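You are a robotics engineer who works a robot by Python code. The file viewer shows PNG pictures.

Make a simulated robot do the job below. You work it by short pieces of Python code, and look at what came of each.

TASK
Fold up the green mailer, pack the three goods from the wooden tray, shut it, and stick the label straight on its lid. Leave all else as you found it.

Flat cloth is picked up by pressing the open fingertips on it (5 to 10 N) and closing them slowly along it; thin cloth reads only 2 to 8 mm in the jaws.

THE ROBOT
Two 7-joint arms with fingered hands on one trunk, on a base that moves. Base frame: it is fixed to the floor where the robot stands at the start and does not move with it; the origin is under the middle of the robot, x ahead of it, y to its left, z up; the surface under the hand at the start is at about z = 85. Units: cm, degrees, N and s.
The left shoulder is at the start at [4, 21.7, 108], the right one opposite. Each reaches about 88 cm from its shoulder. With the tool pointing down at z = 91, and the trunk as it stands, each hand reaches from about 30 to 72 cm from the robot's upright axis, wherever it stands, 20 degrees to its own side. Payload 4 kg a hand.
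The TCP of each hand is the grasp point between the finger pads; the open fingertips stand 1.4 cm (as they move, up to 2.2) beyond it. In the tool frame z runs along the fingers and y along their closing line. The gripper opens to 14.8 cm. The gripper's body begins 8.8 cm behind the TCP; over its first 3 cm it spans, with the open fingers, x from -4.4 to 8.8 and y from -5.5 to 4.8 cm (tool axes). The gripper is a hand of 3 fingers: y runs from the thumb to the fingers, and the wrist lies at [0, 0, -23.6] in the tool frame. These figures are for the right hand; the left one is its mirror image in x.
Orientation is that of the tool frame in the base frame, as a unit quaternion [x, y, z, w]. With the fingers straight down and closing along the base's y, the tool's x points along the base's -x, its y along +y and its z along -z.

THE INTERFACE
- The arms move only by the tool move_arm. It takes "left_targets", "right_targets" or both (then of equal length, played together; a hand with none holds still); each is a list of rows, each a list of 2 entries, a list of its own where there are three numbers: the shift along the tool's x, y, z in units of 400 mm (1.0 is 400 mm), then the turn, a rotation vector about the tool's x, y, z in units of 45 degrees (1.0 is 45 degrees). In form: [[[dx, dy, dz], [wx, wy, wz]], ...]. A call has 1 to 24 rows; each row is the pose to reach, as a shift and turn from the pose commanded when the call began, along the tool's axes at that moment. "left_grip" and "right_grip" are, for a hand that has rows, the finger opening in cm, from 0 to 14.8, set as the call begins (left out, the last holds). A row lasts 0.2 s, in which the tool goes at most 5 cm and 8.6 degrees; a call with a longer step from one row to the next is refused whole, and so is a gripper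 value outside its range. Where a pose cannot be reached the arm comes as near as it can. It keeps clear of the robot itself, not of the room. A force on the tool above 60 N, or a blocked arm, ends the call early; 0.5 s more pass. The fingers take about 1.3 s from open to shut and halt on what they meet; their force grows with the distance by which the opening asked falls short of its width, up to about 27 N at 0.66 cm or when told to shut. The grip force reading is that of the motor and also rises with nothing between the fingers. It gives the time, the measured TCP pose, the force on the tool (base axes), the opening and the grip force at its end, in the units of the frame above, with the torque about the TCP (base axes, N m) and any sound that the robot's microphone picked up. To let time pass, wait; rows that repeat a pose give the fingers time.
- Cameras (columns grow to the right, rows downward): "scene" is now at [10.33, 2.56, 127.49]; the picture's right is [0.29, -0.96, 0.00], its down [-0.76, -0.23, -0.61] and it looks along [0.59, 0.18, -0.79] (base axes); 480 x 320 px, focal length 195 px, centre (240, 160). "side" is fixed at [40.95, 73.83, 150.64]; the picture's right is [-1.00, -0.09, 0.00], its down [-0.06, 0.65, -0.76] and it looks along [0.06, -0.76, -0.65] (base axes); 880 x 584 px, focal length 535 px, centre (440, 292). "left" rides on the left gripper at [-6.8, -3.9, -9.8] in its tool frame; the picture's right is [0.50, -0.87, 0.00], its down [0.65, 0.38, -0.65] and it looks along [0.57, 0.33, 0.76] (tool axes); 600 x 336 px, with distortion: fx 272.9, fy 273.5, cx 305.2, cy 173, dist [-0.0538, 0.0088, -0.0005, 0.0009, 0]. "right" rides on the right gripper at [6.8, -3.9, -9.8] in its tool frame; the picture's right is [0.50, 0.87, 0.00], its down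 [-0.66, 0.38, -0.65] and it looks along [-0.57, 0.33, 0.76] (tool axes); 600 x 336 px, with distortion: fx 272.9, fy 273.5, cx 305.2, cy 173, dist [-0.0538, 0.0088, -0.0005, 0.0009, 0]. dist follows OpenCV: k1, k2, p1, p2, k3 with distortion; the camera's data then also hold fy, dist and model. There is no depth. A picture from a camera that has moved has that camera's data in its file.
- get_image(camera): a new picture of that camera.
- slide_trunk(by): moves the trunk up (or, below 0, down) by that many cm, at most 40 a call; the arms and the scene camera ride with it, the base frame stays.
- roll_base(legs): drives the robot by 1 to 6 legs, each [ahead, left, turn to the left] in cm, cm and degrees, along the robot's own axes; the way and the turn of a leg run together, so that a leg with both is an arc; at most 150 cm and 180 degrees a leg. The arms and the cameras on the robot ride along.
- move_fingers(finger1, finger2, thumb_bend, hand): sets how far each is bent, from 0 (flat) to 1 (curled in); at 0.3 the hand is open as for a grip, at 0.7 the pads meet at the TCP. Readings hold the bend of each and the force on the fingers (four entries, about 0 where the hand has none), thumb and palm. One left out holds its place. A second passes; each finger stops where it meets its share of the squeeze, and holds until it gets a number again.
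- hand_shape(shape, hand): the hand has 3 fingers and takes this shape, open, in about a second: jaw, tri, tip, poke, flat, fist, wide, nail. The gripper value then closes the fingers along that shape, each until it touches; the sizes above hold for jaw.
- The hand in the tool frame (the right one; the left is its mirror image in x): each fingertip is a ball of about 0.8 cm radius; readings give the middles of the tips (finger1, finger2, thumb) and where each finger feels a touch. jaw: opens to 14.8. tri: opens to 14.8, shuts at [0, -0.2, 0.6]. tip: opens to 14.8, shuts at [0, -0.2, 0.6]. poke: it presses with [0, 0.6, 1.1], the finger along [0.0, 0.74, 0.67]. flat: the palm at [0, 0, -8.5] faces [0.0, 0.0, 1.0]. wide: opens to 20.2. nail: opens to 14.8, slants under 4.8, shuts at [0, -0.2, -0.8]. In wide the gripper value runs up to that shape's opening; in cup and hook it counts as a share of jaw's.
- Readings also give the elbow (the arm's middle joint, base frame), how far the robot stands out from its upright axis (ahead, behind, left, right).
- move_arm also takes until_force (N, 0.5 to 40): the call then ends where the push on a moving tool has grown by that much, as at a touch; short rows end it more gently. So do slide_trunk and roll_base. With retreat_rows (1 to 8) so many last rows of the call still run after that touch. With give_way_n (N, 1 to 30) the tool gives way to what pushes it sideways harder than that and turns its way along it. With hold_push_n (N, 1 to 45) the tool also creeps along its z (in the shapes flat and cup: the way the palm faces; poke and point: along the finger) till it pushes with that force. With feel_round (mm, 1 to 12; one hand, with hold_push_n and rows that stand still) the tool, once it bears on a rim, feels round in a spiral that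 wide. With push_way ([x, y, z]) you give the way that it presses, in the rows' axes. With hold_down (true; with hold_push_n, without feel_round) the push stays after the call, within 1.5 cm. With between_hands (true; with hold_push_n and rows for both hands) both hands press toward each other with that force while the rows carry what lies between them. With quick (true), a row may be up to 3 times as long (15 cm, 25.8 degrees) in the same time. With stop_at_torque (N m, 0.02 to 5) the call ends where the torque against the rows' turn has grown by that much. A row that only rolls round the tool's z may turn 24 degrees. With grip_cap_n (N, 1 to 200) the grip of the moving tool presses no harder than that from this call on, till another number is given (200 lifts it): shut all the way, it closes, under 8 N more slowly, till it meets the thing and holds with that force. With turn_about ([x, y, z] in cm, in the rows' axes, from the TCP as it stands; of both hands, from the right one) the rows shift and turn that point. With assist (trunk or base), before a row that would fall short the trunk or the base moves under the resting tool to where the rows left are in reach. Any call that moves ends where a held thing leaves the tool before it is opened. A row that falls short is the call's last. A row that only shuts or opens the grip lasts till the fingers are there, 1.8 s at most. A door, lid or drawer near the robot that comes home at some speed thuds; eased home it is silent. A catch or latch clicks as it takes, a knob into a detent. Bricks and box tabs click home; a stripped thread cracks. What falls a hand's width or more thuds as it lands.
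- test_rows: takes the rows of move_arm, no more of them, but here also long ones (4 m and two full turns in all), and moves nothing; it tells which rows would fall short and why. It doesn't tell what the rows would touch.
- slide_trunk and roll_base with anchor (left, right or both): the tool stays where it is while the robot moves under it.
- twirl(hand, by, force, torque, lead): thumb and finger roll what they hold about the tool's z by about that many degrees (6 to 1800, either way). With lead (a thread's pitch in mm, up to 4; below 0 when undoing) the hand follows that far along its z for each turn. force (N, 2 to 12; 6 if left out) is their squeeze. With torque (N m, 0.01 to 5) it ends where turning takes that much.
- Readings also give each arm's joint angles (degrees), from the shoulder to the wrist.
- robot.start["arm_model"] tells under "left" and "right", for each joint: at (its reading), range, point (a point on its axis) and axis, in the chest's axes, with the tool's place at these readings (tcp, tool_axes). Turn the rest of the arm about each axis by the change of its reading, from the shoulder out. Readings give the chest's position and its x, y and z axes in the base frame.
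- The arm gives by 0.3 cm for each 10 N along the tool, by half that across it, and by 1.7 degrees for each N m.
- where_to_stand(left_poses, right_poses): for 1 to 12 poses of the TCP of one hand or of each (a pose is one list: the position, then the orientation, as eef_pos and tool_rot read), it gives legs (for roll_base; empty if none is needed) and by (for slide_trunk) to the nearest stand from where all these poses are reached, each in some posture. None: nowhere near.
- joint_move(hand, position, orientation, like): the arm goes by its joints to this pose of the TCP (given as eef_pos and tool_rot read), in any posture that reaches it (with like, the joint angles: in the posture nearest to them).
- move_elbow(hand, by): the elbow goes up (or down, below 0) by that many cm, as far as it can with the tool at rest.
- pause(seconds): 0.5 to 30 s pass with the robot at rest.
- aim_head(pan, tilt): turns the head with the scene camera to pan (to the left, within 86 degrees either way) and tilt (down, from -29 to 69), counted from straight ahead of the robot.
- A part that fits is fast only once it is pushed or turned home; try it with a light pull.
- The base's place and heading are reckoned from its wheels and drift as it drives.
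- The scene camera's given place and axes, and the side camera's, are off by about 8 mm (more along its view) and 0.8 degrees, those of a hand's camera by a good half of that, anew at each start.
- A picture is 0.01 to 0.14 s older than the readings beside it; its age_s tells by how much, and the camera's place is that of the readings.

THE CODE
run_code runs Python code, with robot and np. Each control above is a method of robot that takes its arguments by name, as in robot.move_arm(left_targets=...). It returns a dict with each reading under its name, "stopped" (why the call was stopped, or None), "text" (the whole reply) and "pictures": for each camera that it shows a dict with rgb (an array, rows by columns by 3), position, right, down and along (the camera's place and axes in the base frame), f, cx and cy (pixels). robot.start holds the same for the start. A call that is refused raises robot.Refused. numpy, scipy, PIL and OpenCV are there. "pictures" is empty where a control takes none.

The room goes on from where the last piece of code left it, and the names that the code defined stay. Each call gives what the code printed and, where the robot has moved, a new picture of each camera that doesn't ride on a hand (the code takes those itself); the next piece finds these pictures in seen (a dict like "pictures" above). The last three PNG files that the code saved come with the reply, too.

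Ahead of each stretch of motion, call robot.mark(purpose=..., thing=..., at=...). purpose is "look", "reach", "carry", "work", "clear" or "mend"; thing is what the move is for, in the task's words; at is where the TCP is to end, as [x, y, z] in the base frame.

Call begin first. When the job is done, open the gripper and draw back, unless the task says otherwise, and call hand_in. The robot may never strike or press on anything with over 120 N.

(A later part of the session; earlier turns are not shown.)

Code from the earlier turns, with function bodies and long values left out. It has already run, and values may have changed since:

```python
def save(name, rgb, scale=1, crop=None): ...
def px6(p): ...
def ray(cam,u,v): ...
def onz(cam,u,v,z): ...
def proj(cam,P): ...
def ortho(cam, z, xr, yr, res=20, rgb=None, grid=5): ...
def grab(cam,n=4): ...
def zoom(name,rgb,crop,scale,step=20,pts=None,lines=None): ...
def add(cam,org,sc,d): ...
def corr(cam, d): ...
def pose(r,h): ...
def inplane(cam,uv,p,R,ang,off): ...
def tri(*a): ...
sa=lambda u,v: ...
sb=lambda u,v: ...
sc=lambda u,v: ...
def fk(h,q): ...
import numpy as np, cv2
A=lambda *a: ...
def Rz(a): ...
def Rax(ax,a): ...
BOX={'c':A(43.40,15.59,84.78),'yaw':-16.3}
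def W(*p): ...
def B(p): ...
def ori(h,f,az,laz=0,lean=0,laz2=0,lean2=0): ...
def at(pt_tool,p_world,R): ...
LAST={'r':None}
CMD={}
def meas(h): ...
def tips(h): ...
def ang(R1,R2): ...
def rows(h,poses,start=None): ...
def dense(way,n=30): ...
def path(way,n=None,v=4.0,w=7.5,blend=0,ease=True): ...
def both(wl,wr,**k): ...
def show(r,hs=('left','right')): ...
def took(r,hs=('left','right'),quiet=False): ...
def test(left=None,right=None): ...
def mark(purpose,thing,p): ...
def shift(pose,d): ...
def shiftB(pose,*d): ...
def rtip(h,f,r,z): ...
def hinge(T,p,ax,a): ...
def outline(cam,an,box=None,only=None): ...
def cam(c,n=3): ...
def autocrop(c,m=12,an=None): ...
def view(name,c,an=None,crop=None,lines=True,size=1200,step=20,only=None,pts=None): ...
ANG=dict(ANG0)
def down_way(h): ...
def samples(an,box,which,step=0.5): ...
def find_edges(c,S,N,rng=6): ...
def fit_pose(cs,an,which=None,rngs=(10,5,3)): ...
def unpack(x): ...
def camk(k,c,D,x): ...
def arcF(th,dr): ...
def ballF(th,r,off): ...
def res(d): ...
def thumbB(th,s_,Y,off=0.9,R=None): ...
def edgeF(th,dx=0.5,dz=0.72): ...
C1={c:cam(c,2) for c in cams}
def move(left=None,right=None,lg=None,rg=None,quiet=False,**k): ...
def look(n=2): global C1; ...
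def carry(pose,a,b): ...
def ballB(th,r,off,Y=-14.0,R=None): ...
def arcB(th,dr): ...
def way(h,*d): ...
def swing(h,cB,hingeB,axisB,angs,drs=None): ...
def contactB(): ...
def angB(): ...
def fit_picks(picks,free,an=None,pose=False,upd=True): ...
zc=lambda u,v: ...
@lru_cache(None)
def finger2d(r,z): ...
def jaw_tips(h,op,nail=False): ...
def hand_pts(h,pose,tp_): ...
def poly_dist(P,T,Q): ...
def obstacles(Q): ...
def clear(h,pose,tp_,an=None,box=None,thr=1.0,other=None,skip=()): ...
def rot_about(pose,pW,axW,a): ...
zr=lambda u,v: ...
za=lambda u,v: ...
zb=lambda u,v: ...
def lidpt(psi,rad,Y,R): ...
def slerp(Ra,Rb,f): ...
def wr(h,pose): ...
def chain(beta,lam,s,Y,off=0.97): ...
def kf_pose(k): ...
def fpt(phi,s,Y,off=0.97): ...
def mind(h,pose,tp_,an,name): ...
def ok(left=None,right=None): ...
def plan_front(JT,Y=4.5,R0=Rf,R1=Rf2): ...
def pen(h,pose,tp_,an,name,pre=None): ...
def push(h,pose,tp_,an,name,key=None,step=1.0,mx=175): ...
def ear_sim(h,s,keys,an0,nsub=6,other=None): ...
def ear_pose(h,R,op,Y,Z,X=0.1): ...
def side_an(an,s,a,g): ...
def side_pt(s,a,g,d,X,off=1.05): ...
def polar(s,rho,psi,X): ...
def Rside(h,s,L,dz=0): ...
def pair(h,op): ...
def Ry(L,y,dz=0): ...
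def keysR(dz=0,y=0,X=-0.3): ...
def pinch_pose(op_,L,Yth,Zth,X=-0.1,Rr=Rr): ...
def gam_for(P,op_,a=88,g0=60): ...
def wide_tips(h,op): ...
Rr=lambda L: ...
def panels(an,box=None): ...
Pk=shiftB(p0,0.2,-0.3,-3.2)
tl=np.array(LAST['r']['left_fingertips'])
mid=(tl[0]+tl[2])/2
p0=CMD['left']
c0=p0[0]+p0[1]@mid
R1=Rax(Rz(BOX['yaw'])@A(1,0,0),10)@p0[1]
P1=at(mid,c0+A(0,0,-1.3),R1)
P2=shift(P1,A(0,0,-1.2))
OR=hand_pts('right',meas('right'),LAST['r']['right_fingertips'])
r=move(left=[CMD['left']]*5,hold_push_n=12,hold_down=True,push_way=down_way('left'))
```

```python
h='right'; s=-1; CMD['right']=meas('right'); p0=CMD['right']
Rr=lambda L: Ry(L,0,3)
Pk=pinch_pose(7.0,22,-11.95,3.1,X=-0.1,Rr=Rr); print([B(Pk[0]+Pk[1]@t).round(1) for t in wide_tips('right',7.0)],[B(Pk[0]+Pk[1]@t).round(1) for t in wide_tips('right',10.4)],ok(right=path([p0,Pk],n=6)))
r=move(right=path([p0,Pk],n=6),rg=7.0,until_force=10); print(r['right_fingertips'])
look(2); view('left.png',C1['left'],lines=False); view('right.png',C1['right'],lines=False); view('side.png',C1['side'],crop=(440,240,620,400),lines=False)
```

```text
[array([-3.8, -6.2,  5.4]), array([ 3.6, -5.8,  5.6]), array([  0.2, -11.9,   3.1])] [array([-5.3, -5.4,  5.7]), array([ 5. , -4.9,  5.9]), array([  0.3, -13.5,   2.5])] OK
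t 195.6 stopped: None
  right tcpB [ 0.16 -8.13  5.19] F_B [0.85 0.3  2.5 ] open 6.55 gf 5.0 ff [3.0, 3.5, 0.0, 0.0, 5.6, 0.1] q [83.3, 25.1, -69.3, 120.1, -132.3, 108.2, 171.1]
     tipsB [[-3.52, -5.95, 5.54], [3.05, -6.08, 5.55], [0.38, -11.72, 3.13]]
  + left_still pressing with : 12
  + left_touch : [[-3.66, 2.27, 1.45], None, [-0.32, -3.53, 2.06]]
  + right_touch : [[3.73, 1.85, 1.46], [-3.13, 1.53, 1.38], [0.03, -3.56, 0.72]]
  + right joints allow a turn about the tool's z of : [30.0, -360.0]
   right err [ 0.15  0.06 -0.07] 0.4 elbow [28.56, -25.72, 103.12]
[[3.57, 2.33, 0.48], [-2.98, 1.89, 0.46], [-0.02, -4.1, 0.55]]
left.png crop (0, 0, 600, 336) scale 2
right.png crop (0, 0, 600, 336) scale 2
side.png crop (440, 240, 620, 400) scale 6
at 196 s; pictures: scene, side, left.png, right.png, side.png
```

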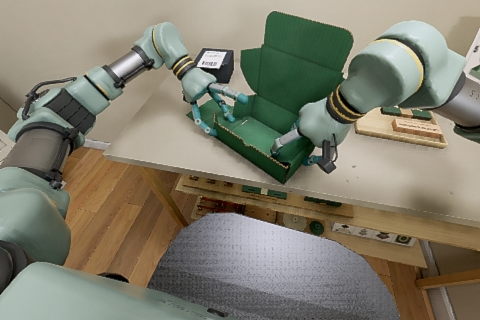

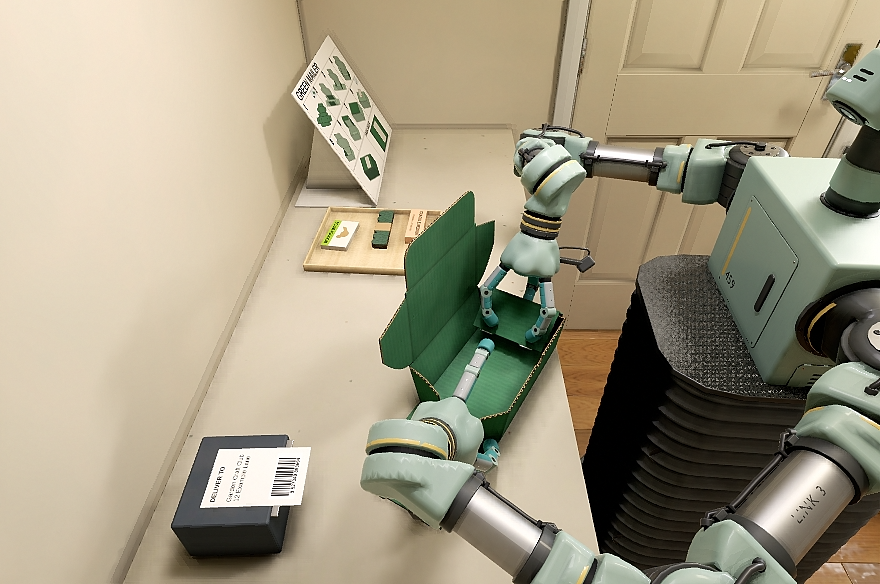

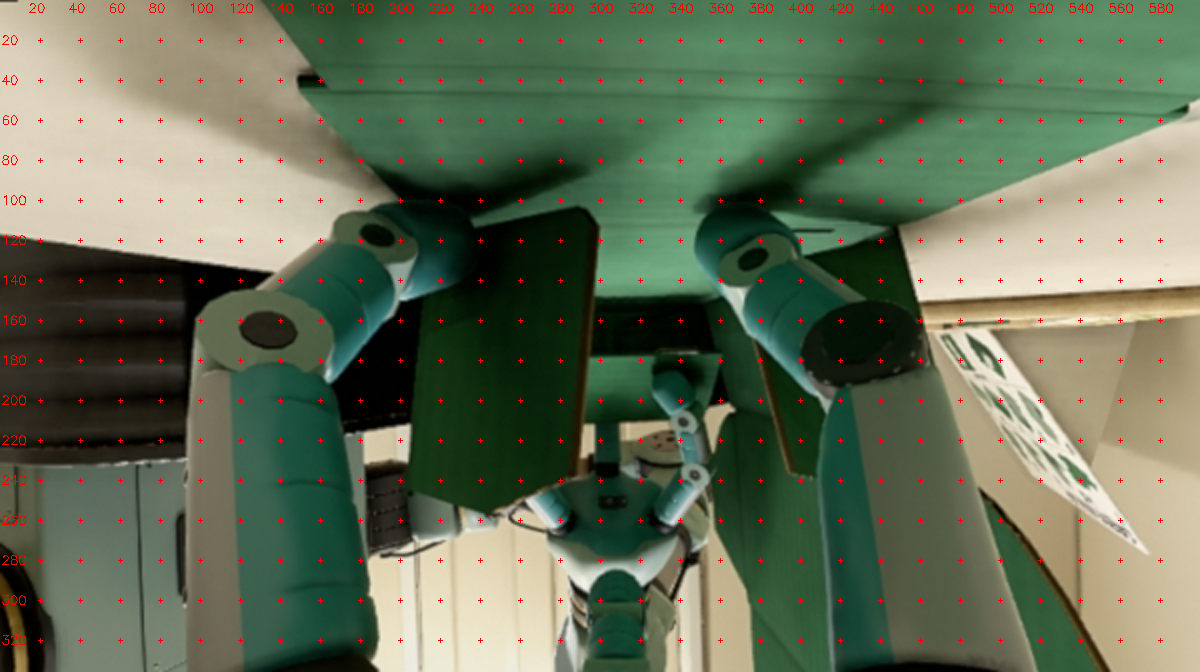

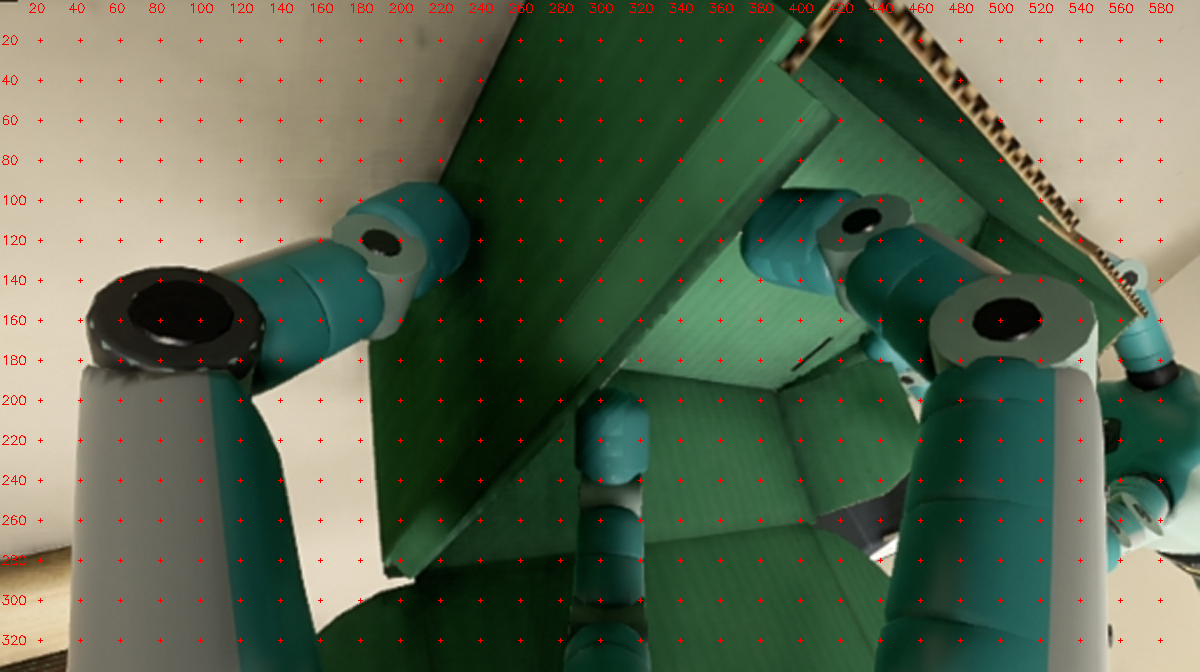

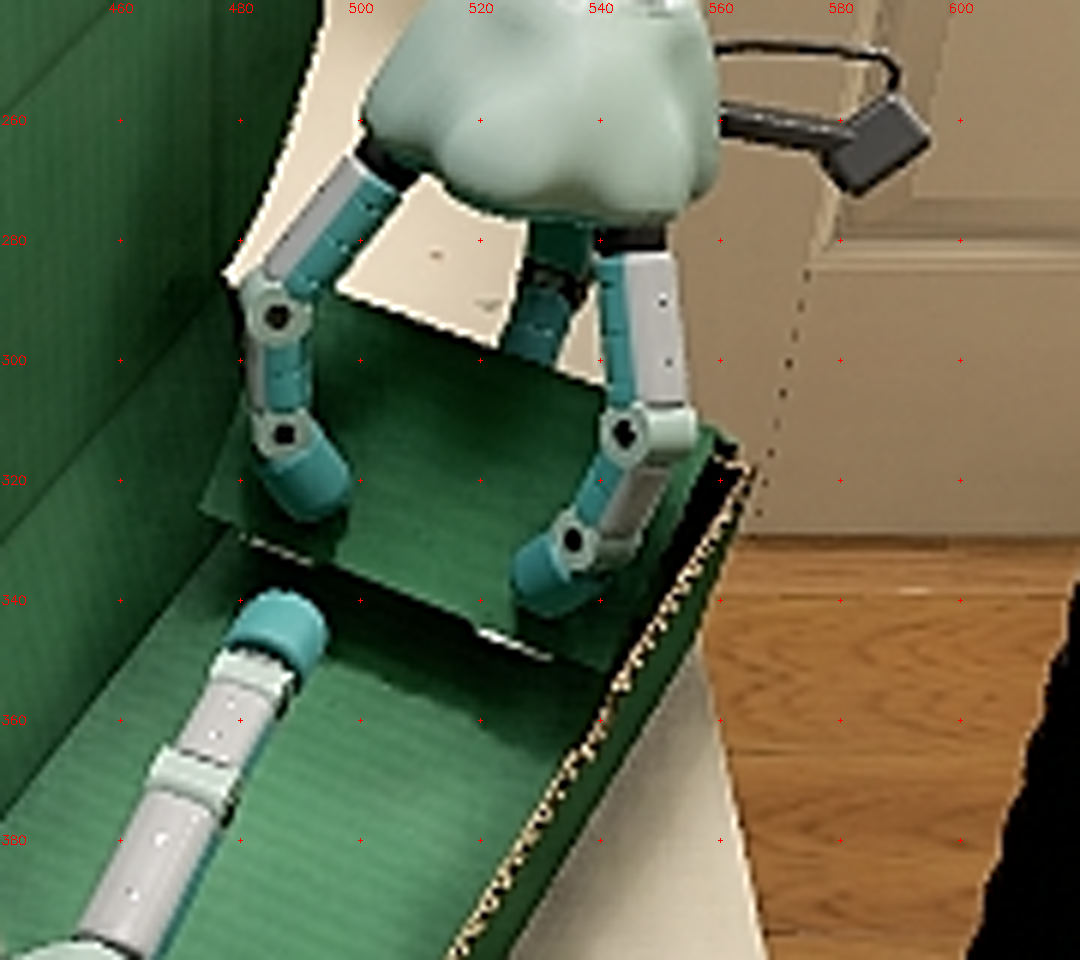

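```python
import glob,os
os.chdir('/workdir/runs/start0') if os.path.exists('/workdir/runs/start0') else None
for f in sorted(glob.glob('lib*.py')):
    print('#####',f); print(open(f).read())
```

```text
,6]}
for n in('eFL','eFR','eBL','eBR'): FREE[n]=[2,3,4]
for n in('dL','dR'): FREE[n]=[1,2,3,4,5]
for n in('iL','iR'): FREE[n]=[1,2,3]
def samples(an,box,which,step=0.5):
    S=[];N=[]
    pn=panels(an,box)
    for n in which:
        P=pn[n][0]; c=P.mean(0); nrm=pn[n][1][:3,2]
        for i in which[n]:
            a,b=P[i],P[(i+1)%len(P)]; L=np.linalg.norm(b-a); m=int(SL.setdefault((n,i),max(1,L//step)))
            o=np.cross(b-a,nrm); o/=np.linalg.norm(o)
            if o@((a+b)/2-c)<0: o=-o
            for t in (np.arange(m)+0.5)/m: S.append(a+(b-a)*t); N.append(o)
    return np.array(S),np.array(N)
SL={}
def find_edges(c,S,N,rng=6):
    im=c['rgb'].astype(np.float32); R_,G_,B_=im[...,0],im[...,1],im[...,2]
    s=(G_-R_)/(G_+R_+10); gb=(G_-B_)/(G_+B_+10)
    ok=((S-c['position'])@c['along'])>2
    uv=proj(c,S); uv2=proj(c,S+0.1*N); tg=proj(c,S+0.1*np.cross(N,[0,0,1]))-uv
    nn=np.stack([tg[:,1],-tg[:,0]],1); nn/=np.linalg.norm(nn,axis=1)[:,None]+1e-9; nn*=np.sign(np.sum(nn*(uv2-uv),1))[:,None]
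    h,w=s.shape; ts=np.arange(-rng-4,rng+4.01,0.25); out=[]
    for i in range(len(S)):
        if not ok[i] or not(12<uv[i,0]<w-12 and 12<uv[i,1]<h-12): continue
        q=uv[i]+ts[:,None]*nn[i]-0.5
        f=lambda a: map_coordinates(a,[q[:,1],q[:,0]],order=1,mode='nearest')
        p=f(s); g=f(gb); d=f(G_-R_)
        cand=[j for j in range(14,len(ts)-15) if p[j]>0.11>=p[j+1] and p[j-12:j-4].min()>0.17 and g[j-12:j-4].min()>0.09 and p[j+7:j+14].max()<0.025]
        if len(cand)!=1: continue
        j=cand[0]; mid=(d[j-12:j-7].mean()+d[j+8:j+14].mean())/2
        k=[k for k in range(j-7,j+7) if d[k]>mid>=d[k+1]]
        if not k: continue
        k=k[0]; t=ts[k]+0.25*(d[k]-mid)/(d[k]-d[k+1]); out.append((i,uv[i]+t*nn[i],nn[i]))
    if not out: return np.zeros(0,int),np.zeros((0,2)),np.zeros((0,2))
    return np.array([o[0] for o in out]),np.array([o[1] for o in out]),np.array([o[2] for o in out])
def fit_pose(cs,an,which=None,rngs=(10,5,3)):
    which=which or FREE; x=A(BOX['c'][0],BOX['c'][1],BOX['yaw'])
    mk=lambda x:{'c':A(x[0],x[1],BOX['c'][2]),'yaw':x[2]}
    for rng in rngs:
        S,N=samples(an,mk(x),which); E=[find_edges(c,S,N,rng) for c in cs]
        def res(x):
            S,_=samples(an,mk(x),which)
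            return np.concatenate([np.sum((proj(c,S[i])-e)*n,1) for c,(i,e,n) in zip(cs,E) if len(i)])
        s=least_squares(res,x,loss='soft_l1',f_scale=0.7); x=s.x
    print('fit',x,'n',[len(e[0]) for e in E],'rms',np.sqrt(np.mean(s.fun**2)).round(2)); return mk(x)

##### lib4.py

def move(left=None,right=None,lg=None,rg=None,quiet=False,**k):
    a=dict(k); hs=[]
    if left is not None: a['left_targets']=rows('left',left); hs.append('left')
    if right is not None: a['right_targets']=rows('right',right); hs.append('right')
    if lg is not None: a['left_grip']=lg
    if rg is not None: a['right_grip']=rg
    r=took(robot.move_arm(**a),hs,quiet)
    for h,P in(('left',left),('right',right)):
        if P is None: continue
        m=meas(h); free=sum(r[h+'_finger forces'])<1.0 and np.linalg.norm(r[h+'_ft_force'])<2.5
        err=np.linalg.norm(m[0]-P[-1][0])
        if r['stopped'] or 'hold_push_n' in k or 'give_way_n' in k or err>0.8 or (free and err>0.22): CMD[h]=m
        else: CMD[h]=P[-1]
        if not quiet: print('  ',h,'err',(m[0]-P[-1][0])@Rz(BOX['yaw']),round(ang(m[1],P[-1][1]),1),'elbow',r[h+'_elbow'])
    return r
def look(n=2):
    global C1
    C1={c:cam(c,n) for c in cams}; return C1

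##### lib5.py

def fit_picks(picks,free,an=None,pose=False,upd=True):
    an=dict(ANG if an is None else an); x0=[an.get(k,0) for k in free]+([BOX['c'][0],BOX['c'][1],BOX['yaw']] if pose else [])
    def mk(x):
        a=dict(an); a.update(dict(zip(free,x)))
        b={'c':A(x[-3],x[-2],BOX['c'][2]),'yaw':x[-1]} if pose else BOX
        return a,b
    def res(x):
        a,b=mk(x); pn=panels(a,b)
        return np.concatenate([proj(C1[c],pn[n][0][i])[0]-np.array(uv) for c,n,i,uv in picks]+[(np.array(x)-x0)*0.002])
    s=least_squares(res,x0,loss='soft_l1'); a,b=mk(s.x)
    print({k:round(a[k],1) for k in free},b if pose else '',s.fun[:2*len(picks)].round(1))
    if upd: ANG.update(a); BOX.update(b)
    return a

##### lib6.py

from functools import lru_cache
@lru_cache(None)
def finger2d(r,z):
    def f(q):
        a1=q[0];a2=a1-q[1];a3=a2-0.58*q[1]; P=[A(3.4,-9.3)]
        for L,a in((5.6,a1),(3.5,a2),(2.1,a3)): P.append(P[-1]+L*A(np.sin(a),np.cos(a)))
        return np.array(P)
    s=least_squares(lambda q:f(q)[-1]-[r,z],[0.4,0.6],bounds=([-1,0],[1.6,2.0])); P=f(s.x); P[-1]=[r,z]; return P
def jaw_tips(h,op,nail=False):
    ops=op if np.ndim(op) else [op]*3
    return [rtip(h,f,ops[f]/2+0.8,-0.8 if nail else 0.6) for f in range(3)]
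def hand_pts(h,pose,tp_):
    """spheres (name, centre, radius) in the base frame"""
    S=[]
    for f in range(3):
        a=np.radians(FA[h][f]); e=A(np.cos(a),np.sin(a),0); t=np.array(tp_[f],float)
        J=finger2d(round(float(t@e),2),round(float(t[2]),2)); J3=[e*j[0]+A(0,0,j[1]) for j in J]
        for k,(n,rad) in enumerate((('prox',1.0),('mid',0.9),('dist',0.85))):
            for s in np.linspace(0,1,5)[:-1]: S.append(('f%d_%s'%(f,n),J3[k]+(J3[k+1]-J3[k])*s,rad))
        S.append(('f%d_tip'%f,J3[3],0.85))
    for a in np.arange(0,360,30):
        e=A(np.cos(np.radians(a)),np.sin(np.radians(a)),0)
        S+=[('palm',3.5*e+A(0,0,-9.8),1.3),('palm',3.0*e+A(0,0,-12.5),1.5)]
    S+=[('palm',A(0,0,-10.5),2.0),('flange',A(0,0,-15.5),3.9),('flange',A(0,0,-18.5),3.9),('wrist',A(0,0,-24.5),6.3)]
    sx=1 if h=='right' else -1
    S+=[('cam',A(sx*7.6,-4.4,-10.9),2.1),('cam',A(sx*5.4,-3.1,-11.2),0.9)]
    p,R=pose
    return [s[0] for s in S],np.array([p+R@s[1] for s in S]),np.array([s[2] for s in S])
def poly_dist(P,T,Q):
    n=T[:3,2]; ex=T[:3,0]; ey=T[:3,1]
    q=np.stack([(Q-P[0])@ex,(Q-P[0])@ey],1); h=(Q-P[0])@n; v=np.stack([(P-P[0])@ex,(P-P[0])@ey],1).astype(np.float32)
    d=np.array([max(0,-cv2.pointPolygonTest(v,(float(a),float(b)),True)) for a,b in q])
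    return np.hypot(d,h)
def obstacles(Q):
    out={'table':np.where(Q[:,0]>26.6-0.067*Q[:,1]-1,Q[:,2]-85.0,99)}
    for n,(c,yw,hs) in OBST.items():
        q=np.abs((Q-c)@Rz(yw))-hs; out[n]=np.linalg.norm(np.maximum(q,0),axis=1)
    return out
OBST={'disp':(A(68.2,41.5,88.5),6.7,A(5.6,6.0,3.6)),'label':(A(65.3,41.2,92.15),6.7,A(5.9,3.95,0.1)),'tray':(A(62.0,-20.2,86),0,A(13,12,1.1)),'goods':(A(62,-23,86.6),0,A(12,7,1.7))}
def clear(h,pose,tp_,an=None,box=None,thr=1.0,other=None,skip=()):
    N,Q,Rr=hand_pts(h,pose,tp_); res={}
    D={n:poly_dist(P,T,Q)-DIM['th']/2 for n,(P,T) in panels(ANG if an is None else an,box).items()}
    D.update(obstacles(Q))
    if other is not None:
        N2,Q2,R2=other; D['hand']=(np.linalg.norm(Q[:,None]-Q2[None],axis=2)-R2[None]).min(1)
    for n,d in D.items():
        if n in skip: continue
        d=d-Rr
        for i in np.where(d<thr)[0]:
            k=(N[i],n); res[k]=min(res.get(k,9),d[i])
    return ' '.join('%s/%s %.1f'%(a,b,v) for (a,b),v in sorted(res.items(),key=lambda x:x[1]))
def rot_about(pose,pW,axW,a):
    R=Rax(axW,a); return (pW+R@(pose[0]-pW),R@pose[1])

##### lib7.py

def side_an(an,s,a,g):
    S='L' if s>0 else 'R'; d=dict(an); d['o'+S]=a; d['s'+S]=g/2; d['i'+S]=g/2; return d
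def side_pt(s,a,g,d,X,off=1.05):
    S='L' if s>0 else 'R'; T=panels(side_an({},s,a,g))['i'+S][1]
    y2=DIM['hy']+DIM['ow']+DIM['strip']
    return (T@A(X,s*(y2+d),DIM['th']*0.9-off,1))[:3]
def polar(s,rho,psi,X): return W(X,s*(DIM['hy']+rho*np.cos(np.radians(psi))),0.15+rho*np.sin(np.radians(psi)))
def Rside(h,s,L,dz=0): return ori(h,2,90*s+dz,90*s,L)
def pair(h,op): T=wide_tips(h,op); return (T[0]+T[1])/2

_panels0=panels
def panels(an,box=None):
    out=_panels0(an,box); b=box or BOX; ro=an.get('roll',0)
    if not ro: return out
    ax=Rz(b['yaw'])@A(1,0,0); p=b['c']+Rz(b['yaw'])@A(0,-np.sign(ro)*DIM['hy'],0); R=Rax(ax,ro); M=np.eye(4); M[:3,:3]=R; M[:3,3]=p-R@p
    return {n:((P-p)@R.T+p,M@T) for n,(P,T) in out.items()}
at 196 s; pictures: none, as the robot has not moved
```

```python
look(2); show(LAST['r'])
ANG.update(oR=90,sR=68,iR=68)
view('a.png',C1['side'],lines=False)
view('b.png',C1['scene'],lines=False)
view('c.png',C1['right'],lines=False)
print(LAST['r']['text'])
```

```text
t 195.6 stopped: None
  left tcpB [-1.86 12.26  3.36] F_B [ 0.69  1.78 11.8 ] open 5.23 gf 6.3 ff [5.0, 0.0, 0.0, 0.1, 8.5, 0.0] q [72.2, 46.5, -62.0, 80.0, -93.6, 109.7, 8.6]
     tipsB [[-5.83, 12.58, 1.25], [-1.47, 5.83, 12.32], [0.84, 12.59, 1.35]]
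  right tcpB [ 0.16 -8.13  5.19] F_B [0.85 0.3  2.5 ] open 6.55 gf 5.0 ff [3.0, 3.5, 0.0, 0.0, 5.6, 0.1] q [83.3, 25.1, -69.3, 120.1, -132.3, 108.2, 171.1]
     tipsB [[-3.52, -5.95, 5.54], [3.05, -6.08, 5.55], [0.38, -11.72, 3.13]]
  + left_still pressing with : 12
  + left_touch : [[-3.66, 2.27, 1.45], None, [-0.32, -3.53, 2.06]]
  + right_touch : [[3.73, 1.85, 1.46], [-3.13, 1.53, 1.38], [0.03, -3.56, 0.72]]
  + right joints allow a turn about the tool's z of : [30.0, -360.0]
a.png crop (350, 181, 578, 542) scale 3
b.png crop (173, 1, 378, 196) scale 5
c.png crop (0, 0, 600, 336) scale 2
t: 195.6
left_eef_pos: [40.96, 28.26, 88.36]
left_tool_rot: [0.698, -0.589, 0.153, 0.377]
left_ft_force: [1.4, 1.3, 11.8]
left_still pressing with: 12
left_moment: [0.02, -0.1, -0.05]
left_opening: 5.23
left_gripper_force: 6.3
left_shape: fingers
left_bend: [0.5, 0.04, 0.67]
left_finger forces: [5.0, 0.0, 0.0, 0.1, 8.5, 0.0]
left_fingertips: [[-3.71, 2.45, 0.78], [9.47, 5.54, -1.22], [-0.03, -3.09, 1.38]]
left_touch: [[-3.66, 2.27, 1.45], -, [-0.32, -3.53, 2.06]]
left_joint angles: [72.2, 46.5, -62.0, 80.0, -93.6, 109.7, 8.6]
left_elbow: [20.85, 55.53, 99.29]
right_eef_pos: [33.87, 9.03, 90.19]
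right_tool_rot: [0.197, 0.961, 0.186, 0.05]
right_ft_force: [0.9, -0.1, 2.5]
right_moment: [0.09, -0.05, 0.01]
right_opening: 6.55
right_gripper_force: 5.0
right_shape: wide
right_bend: [0.52, 0.56, 0.52]
right_finger forces: [3.0, 3.5, 0.0, 0.0, 5.6, 0.1]
right_fingertips: [[3.57, 2.33, 0.48], [-2.98, 1.89, 0.46], [-0.02, -4.1, 0.55]]
right_touch: [[3.73, 1.85, 1.46], [-3.13, 1.53, 1.38], [0.03, -3.56, 0.72]]
right_joint angles: [83.3, 25.1, -69.3, 120.1, -132.3, 108.2, 171.1]
right_elbow: [28.56, -25.72, 103.12]
right joints allow a turn about the tool's z of: [30.0, -360.0]
trunk travel left (down, up): [-23.2, 27.4]
robot x, y, heading: [-9.8, 9.31, -0.1]
stands out: [60.8, 27.6, 54.1, 41.4]
chest position: [-9.24, 9.2, 106.12]
chest axes: [[1.0, -0.0023, -0.0037], [0.0023, 1.0, -0.0008], [0.0037, 0.0008, 1.0]]
head pan, tilt: [16.7, 52.0]
at 196 s; pictures: a.png, b.png, c.png
```

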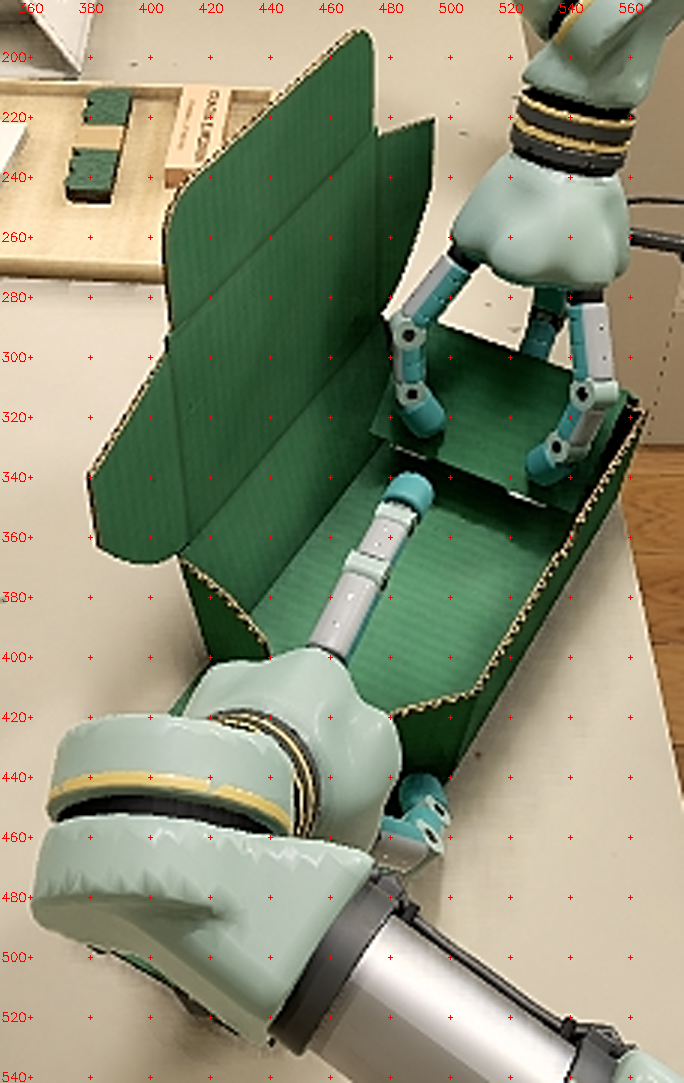

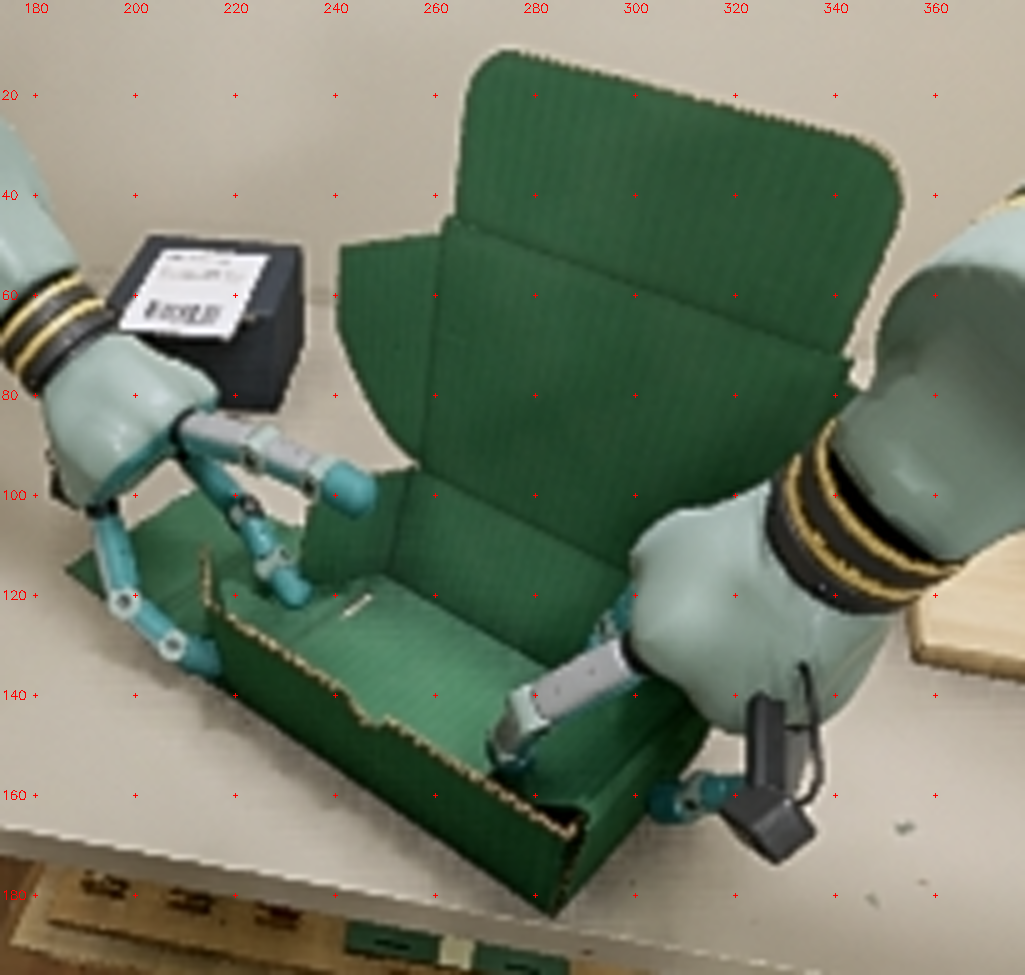

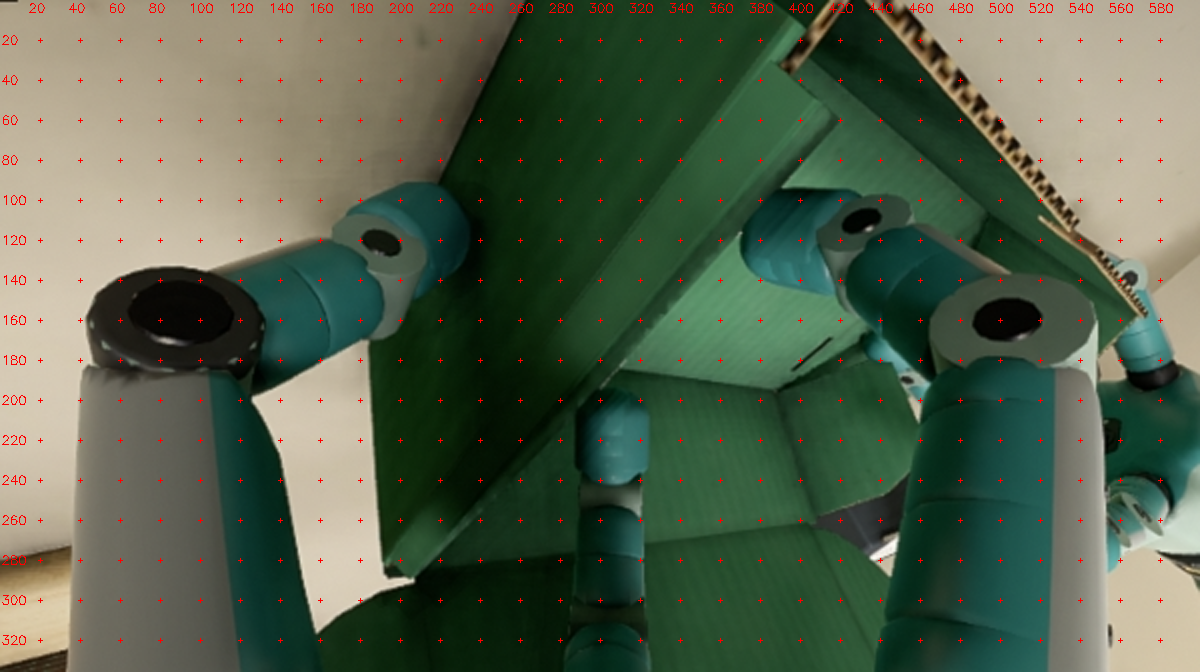

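```python
print(B(CMD['right'][0]), Rr(22).round(2), CMD['right'][1].round(2))
for op,L,Y,Z in [(7.0,22,-11.8,3.2),(5.4,10,-11.85,3.3),(4.2,6,-11.85,3.0),(3.0,2,-11.85,2.8),(1.2,0,-11.85,2.4),(0.4,0,-11.8,2.4)]:
    P=pinch_pose(op,L,Y,Z,-0.1,Rr); T_=wide_tips(h,op)
    print(op,L,'tcp',B(P[0]).round(2),'tips',[B(P[0]+P[1]@t).round(2).tolist() for t in T_],gam_for(P,op,90,100),ok(right=[P]),round(wr('right',P),1))
    print('    ',clear('right',P,T_,side_an(ANG,-1,90,gam_for(P,op,90,100)[0]),thr=0.8))
view('c.png',C1['right'],lines=True)
```

```text
[ 0.01 -8.19  5.26] [[-0.92  0.36  0.16]
 [ 0.39  0.86  0.34]
 [-0.02  0.37 -0.93]] [[-0.92  0.36  0.16]
 [ 0.39  0.86  0.34]
 [-0.02  0.37 -0.93]]
7.0 22 tcp [ 0.01 -8.04  5.36] tips [[-3.82, -6.01, 5.54], [3.62, -5.65, 5.69], [0.24, -11.8, 3.2]] (np.float64(131.0), 4.7) OK 38.8
     f0_tip/iR 0.0 f2_tip/oR 0.1 f0_dist/iR 0.4 f1_tip/iR 0.4 f2_dist/oR 0.5 f2_tip/eBR 0.6 f1_dist/iR 0.7 f2_tip/eFR 0.8
5.4 10 tcp [-0.01 -8.51  4.5 ] tips [[-3.13, -6.84, 4.18], [2.93, -6.53, 4.24], [0.17, -11.85, 3.3]] (np.float64(149.0), 4.8) OK 42.1
     f0_tip/iR 0.0 f2_tip/oR 0.1 f0_dist/iR 0.3 f1_tip/iR 0.3 f2_dist/oR 0.5 f1_dist/iR 0.6 f2_tip/eBR 0.7
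4.2 6 tcp [-0.02 -9.03  3.9 ] tips [[-2.61, -7.66, 3.44], [2.41, -7.4, 3.47], [0.13, -11.85, 3.0]] (np.float64(162.0), 4.8) OK 42.9
     f0_tip/iR 0.1 f2_tip/oR 0.1 f0_dist/iR 0.3 f1_tip/iR 0.3 f2_dist/oR 0.5 f1_dist/iR 0.6 f2_tip/eBR 0.7 f2_tip/eFR 0.8
3.0 2 tcp [-0.04 -9.58  3.48] tips [[-2.09, -8.51, 2.92], [1.89, -8.3, 2.92], [0.08, -11.85, 2.8]] (np.float64(173.0), 4.9) OK 43.7
     f0_tip/iR 0.1 f2_tip/oR 0.1 f0_dist/iR 0.3 f1_tip/iR 0.3 f1_dist/iR 0.5 f2_dist/oR 0.5 f2_tip/eBR 0.7 f2_tip/eFR 0.7
1.2 0 tcp [ -0.06 -10.45   3.  ] tips [[-1.31, -9.82, 2.4], [1.11, -9.69, 2.4], [0.01, -11.85, 2.4]] (np.float64(180.0), 5.2) OK 43.6
     f0_tip/iR -0.7 f1_tip/iR -0.5 f0_dist/iR -0.5 f0_tip/eFR -0.5 f1_tip/eBR -0.4 f1_dist/iR -0.3 f0_dist/eFR -0.3 f1_dist/eBR -0.1 f0_tip/oR -0.0 f1_tip/oR 0.1 f2_tip/oR 0.1 f0_dist/oR 0.1 f0_mid/iR 0.2 f1_dist/oR 0.3 f0_mid/eFR 0.5 f1_mid/iR 0.5 f2_dist/oR 0.5 f0_prox/iR 0.6 f0_prox/sR 0.6 f2_tip/eFR 0.7 f2_tip/eBR 0.7 f1_mid/eBR 0.7 f2_tip/iR 0.7
0.4 0 tcp [ -0.07 -10.8    3.  ] tips [[-0.96, -10.35, 2.4], [0.76, -10.26, 2.4], [-0.02, -11.8, 2.4]] (np.float64(180.0), 5.2) OK 43.3
     f0_dist/iR -0.9 f0_tip/eFR -0.9 f1_tip/eBR -0.9 f1_dist/iR -0.9 f1_tip/iR -0.8 f0_dist/eFR -0.8 f0_tip/iR -0.8 f1_dist/eBR -0.7 f0_tip/oR -0.6 f1_tip/oR -0.5 f0_dist/oR -0.4 f0_mid/iR -0.3 f1_dist/oR -0.3 f0_mid/eFR -0.1 f1_mid/iR -0.0 f2_tip/oR 0.1 f1_mid/eBR 0.2 f0_prox/sR 0.2 f0_prox/iR 0.2 f0_mid/oR 0.3 f1_tip/eFR 0.4 f0_prox/eFR 0.5 f2_dist/oR 0.5 f0_mid/sR 0.5 f1_prox/sR 0.5 f1_prox/iR 0.5 f1_mid/oR 0.6 f2_tip/eFR 0.6 f0_tip/eBR 0.6 f2_tip/eBR 0.7 f2_tip/iR 0.7 f1_dist/eFR 0.8 f0_prox/oR 0.8
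c.png crop (0, 0, 600, 336) scale 2
at 196 s; pictures: scene, side, c.png
```

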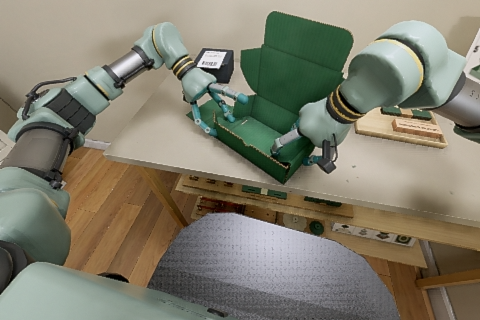

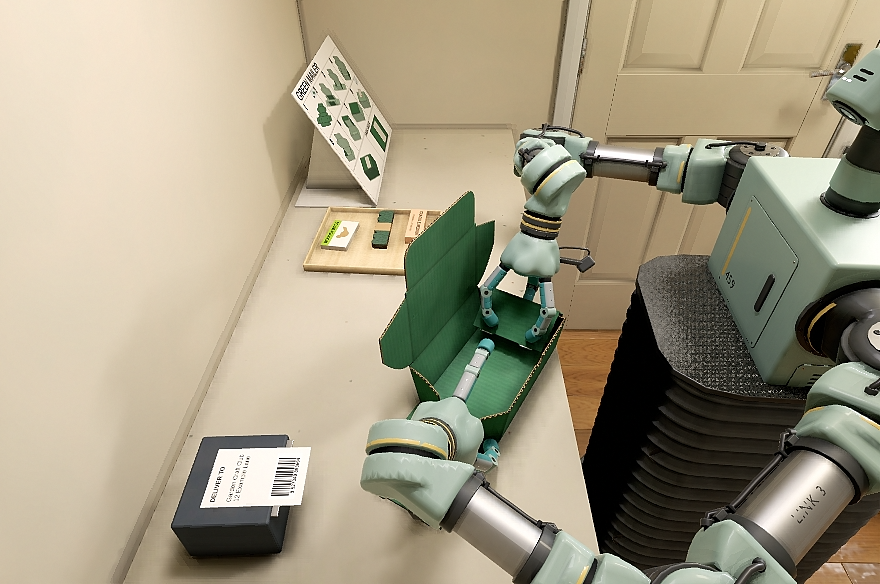

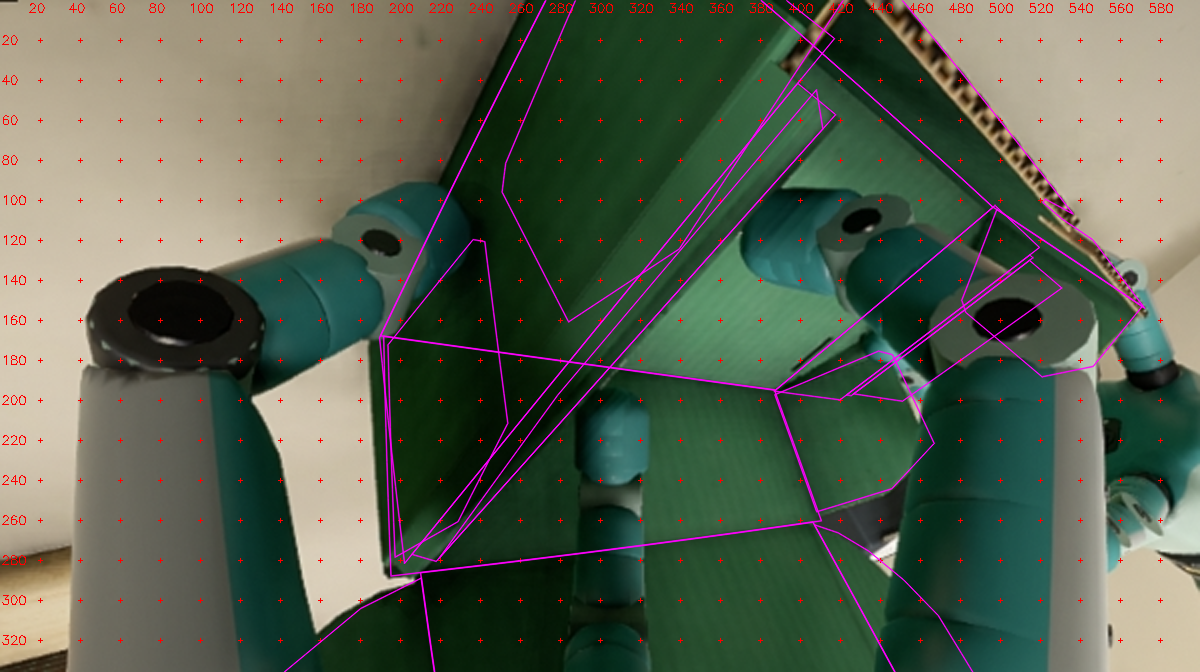

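```python
P=pinch_pose(5.0,8,-11.85,3.2,0.0,Rr)
mark('work','green mailer: right inner wall',P[0])
r=move(right=path([CMD['right'],P],n=6),rg=4.4,until_force=12)
look(2); view('a.png',C1['side'],lines=False,crop=(440,240,600,400)); view('c.png',C1['right'],lines=False)
```

```text
t 197.4 stopped: stopped in row 6 (right hand): the force on the tool changed by as much as was asked; the commanded pose now lies on the row's line, as far along as the tool got
  right tcpB [ 0.18 -8.12  5.22] F_B [0.05 0.58 3.  ] open 5.04 gf 23.3 ff [10.5, 12.5, 0.1, 0.0, 19.6, 0.0] q [87.9, 21.4, -73.4, 114.4, -129.9, 113.5, 168.1]
     tipsB [[-1.4, -6.25, 5.57], [1.18, -6.32, 5.59], [0.36, -11.55, 3.76]]
  + left_still pressing with : 12
  + left_touch : [[-3.7, 2.22, 1.56], None, [-0.31, -3.48, 2.08]]
  + right_touch : [[1.32, 1.56, 1.02], [-1.1, 1.24, 1.02], [0.02, -3.24, 0.72]]
  + right joints allow a turn about the tool's z of : [30.0, -350.0]
  + stopped in row 6 (right hand) : the force on the tool changed by as much as was asked; the commanded pose now lies on the row's line, as far along as the tool got
   right err [0.09 0.55 0.97] 6.2 elbow [29.47, -23.28, 105.46]
a.png crop (440, 240, 600, 400) scale 7
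c.png crop (0, 0, 600, 336) scale 2
at 197 s; pictures: scene, side, a.png, c.png
```

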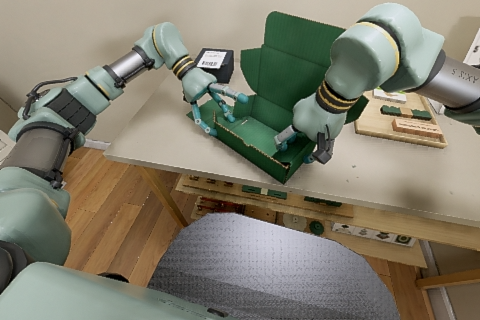

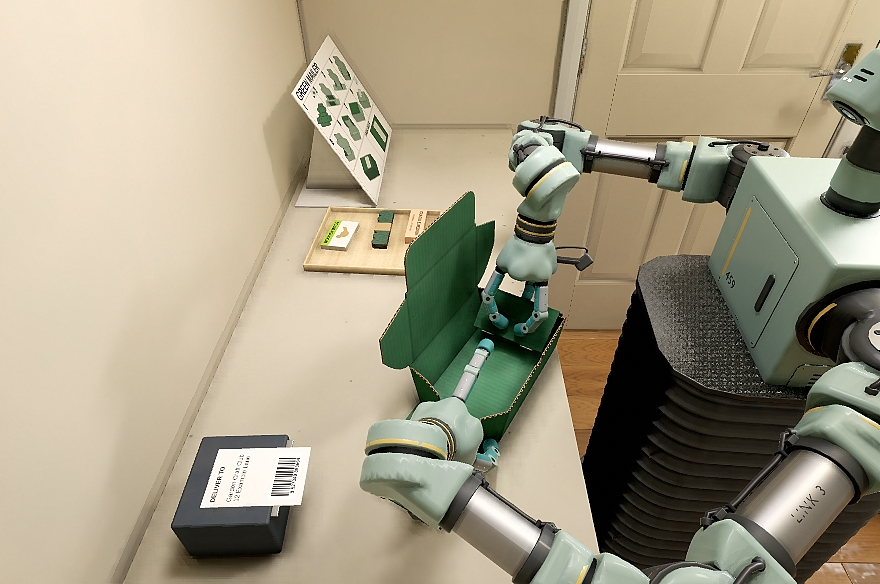

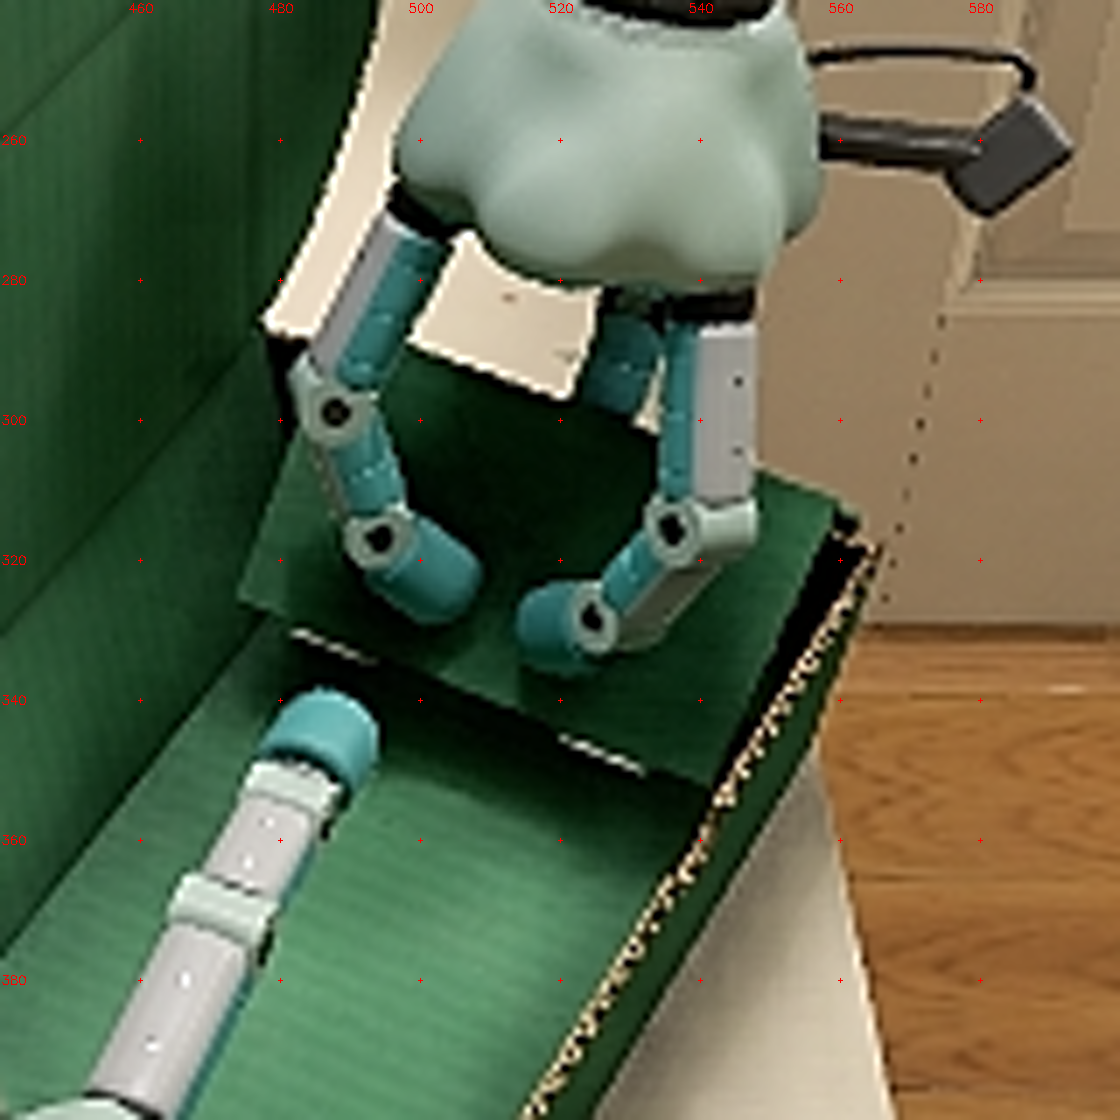

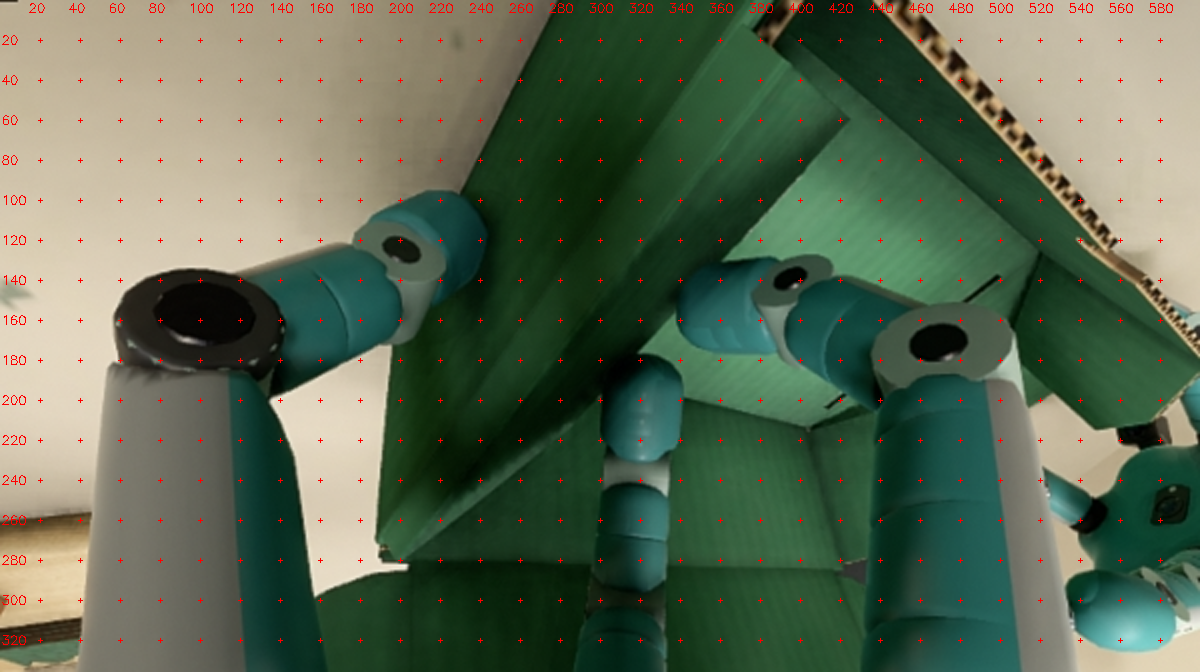

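```python
look(4)
def gam(img,g=0.55): return (255*(img/255.0)**g).astype(np.uint8)
def zv(name,c,crop,g=0.55,lines=None,size=1200,step=20,pts=None):
    sc=max(1,int(size/max(crop[2]-crop[0],crop[3]-crop[1]))); zoom(name,gam(c['rgb'],g),crop,sc,step,lines=lines,pts=pts)
zv('a.png',C1['left'],(0,0,600,336))
zv('b.png',C1['right'],(300,0,480,120))
zv('c.png',C1['right'],(160,200,340,320))
```

```text
at 197 s; pictures: a.png, b.png, c.png
```

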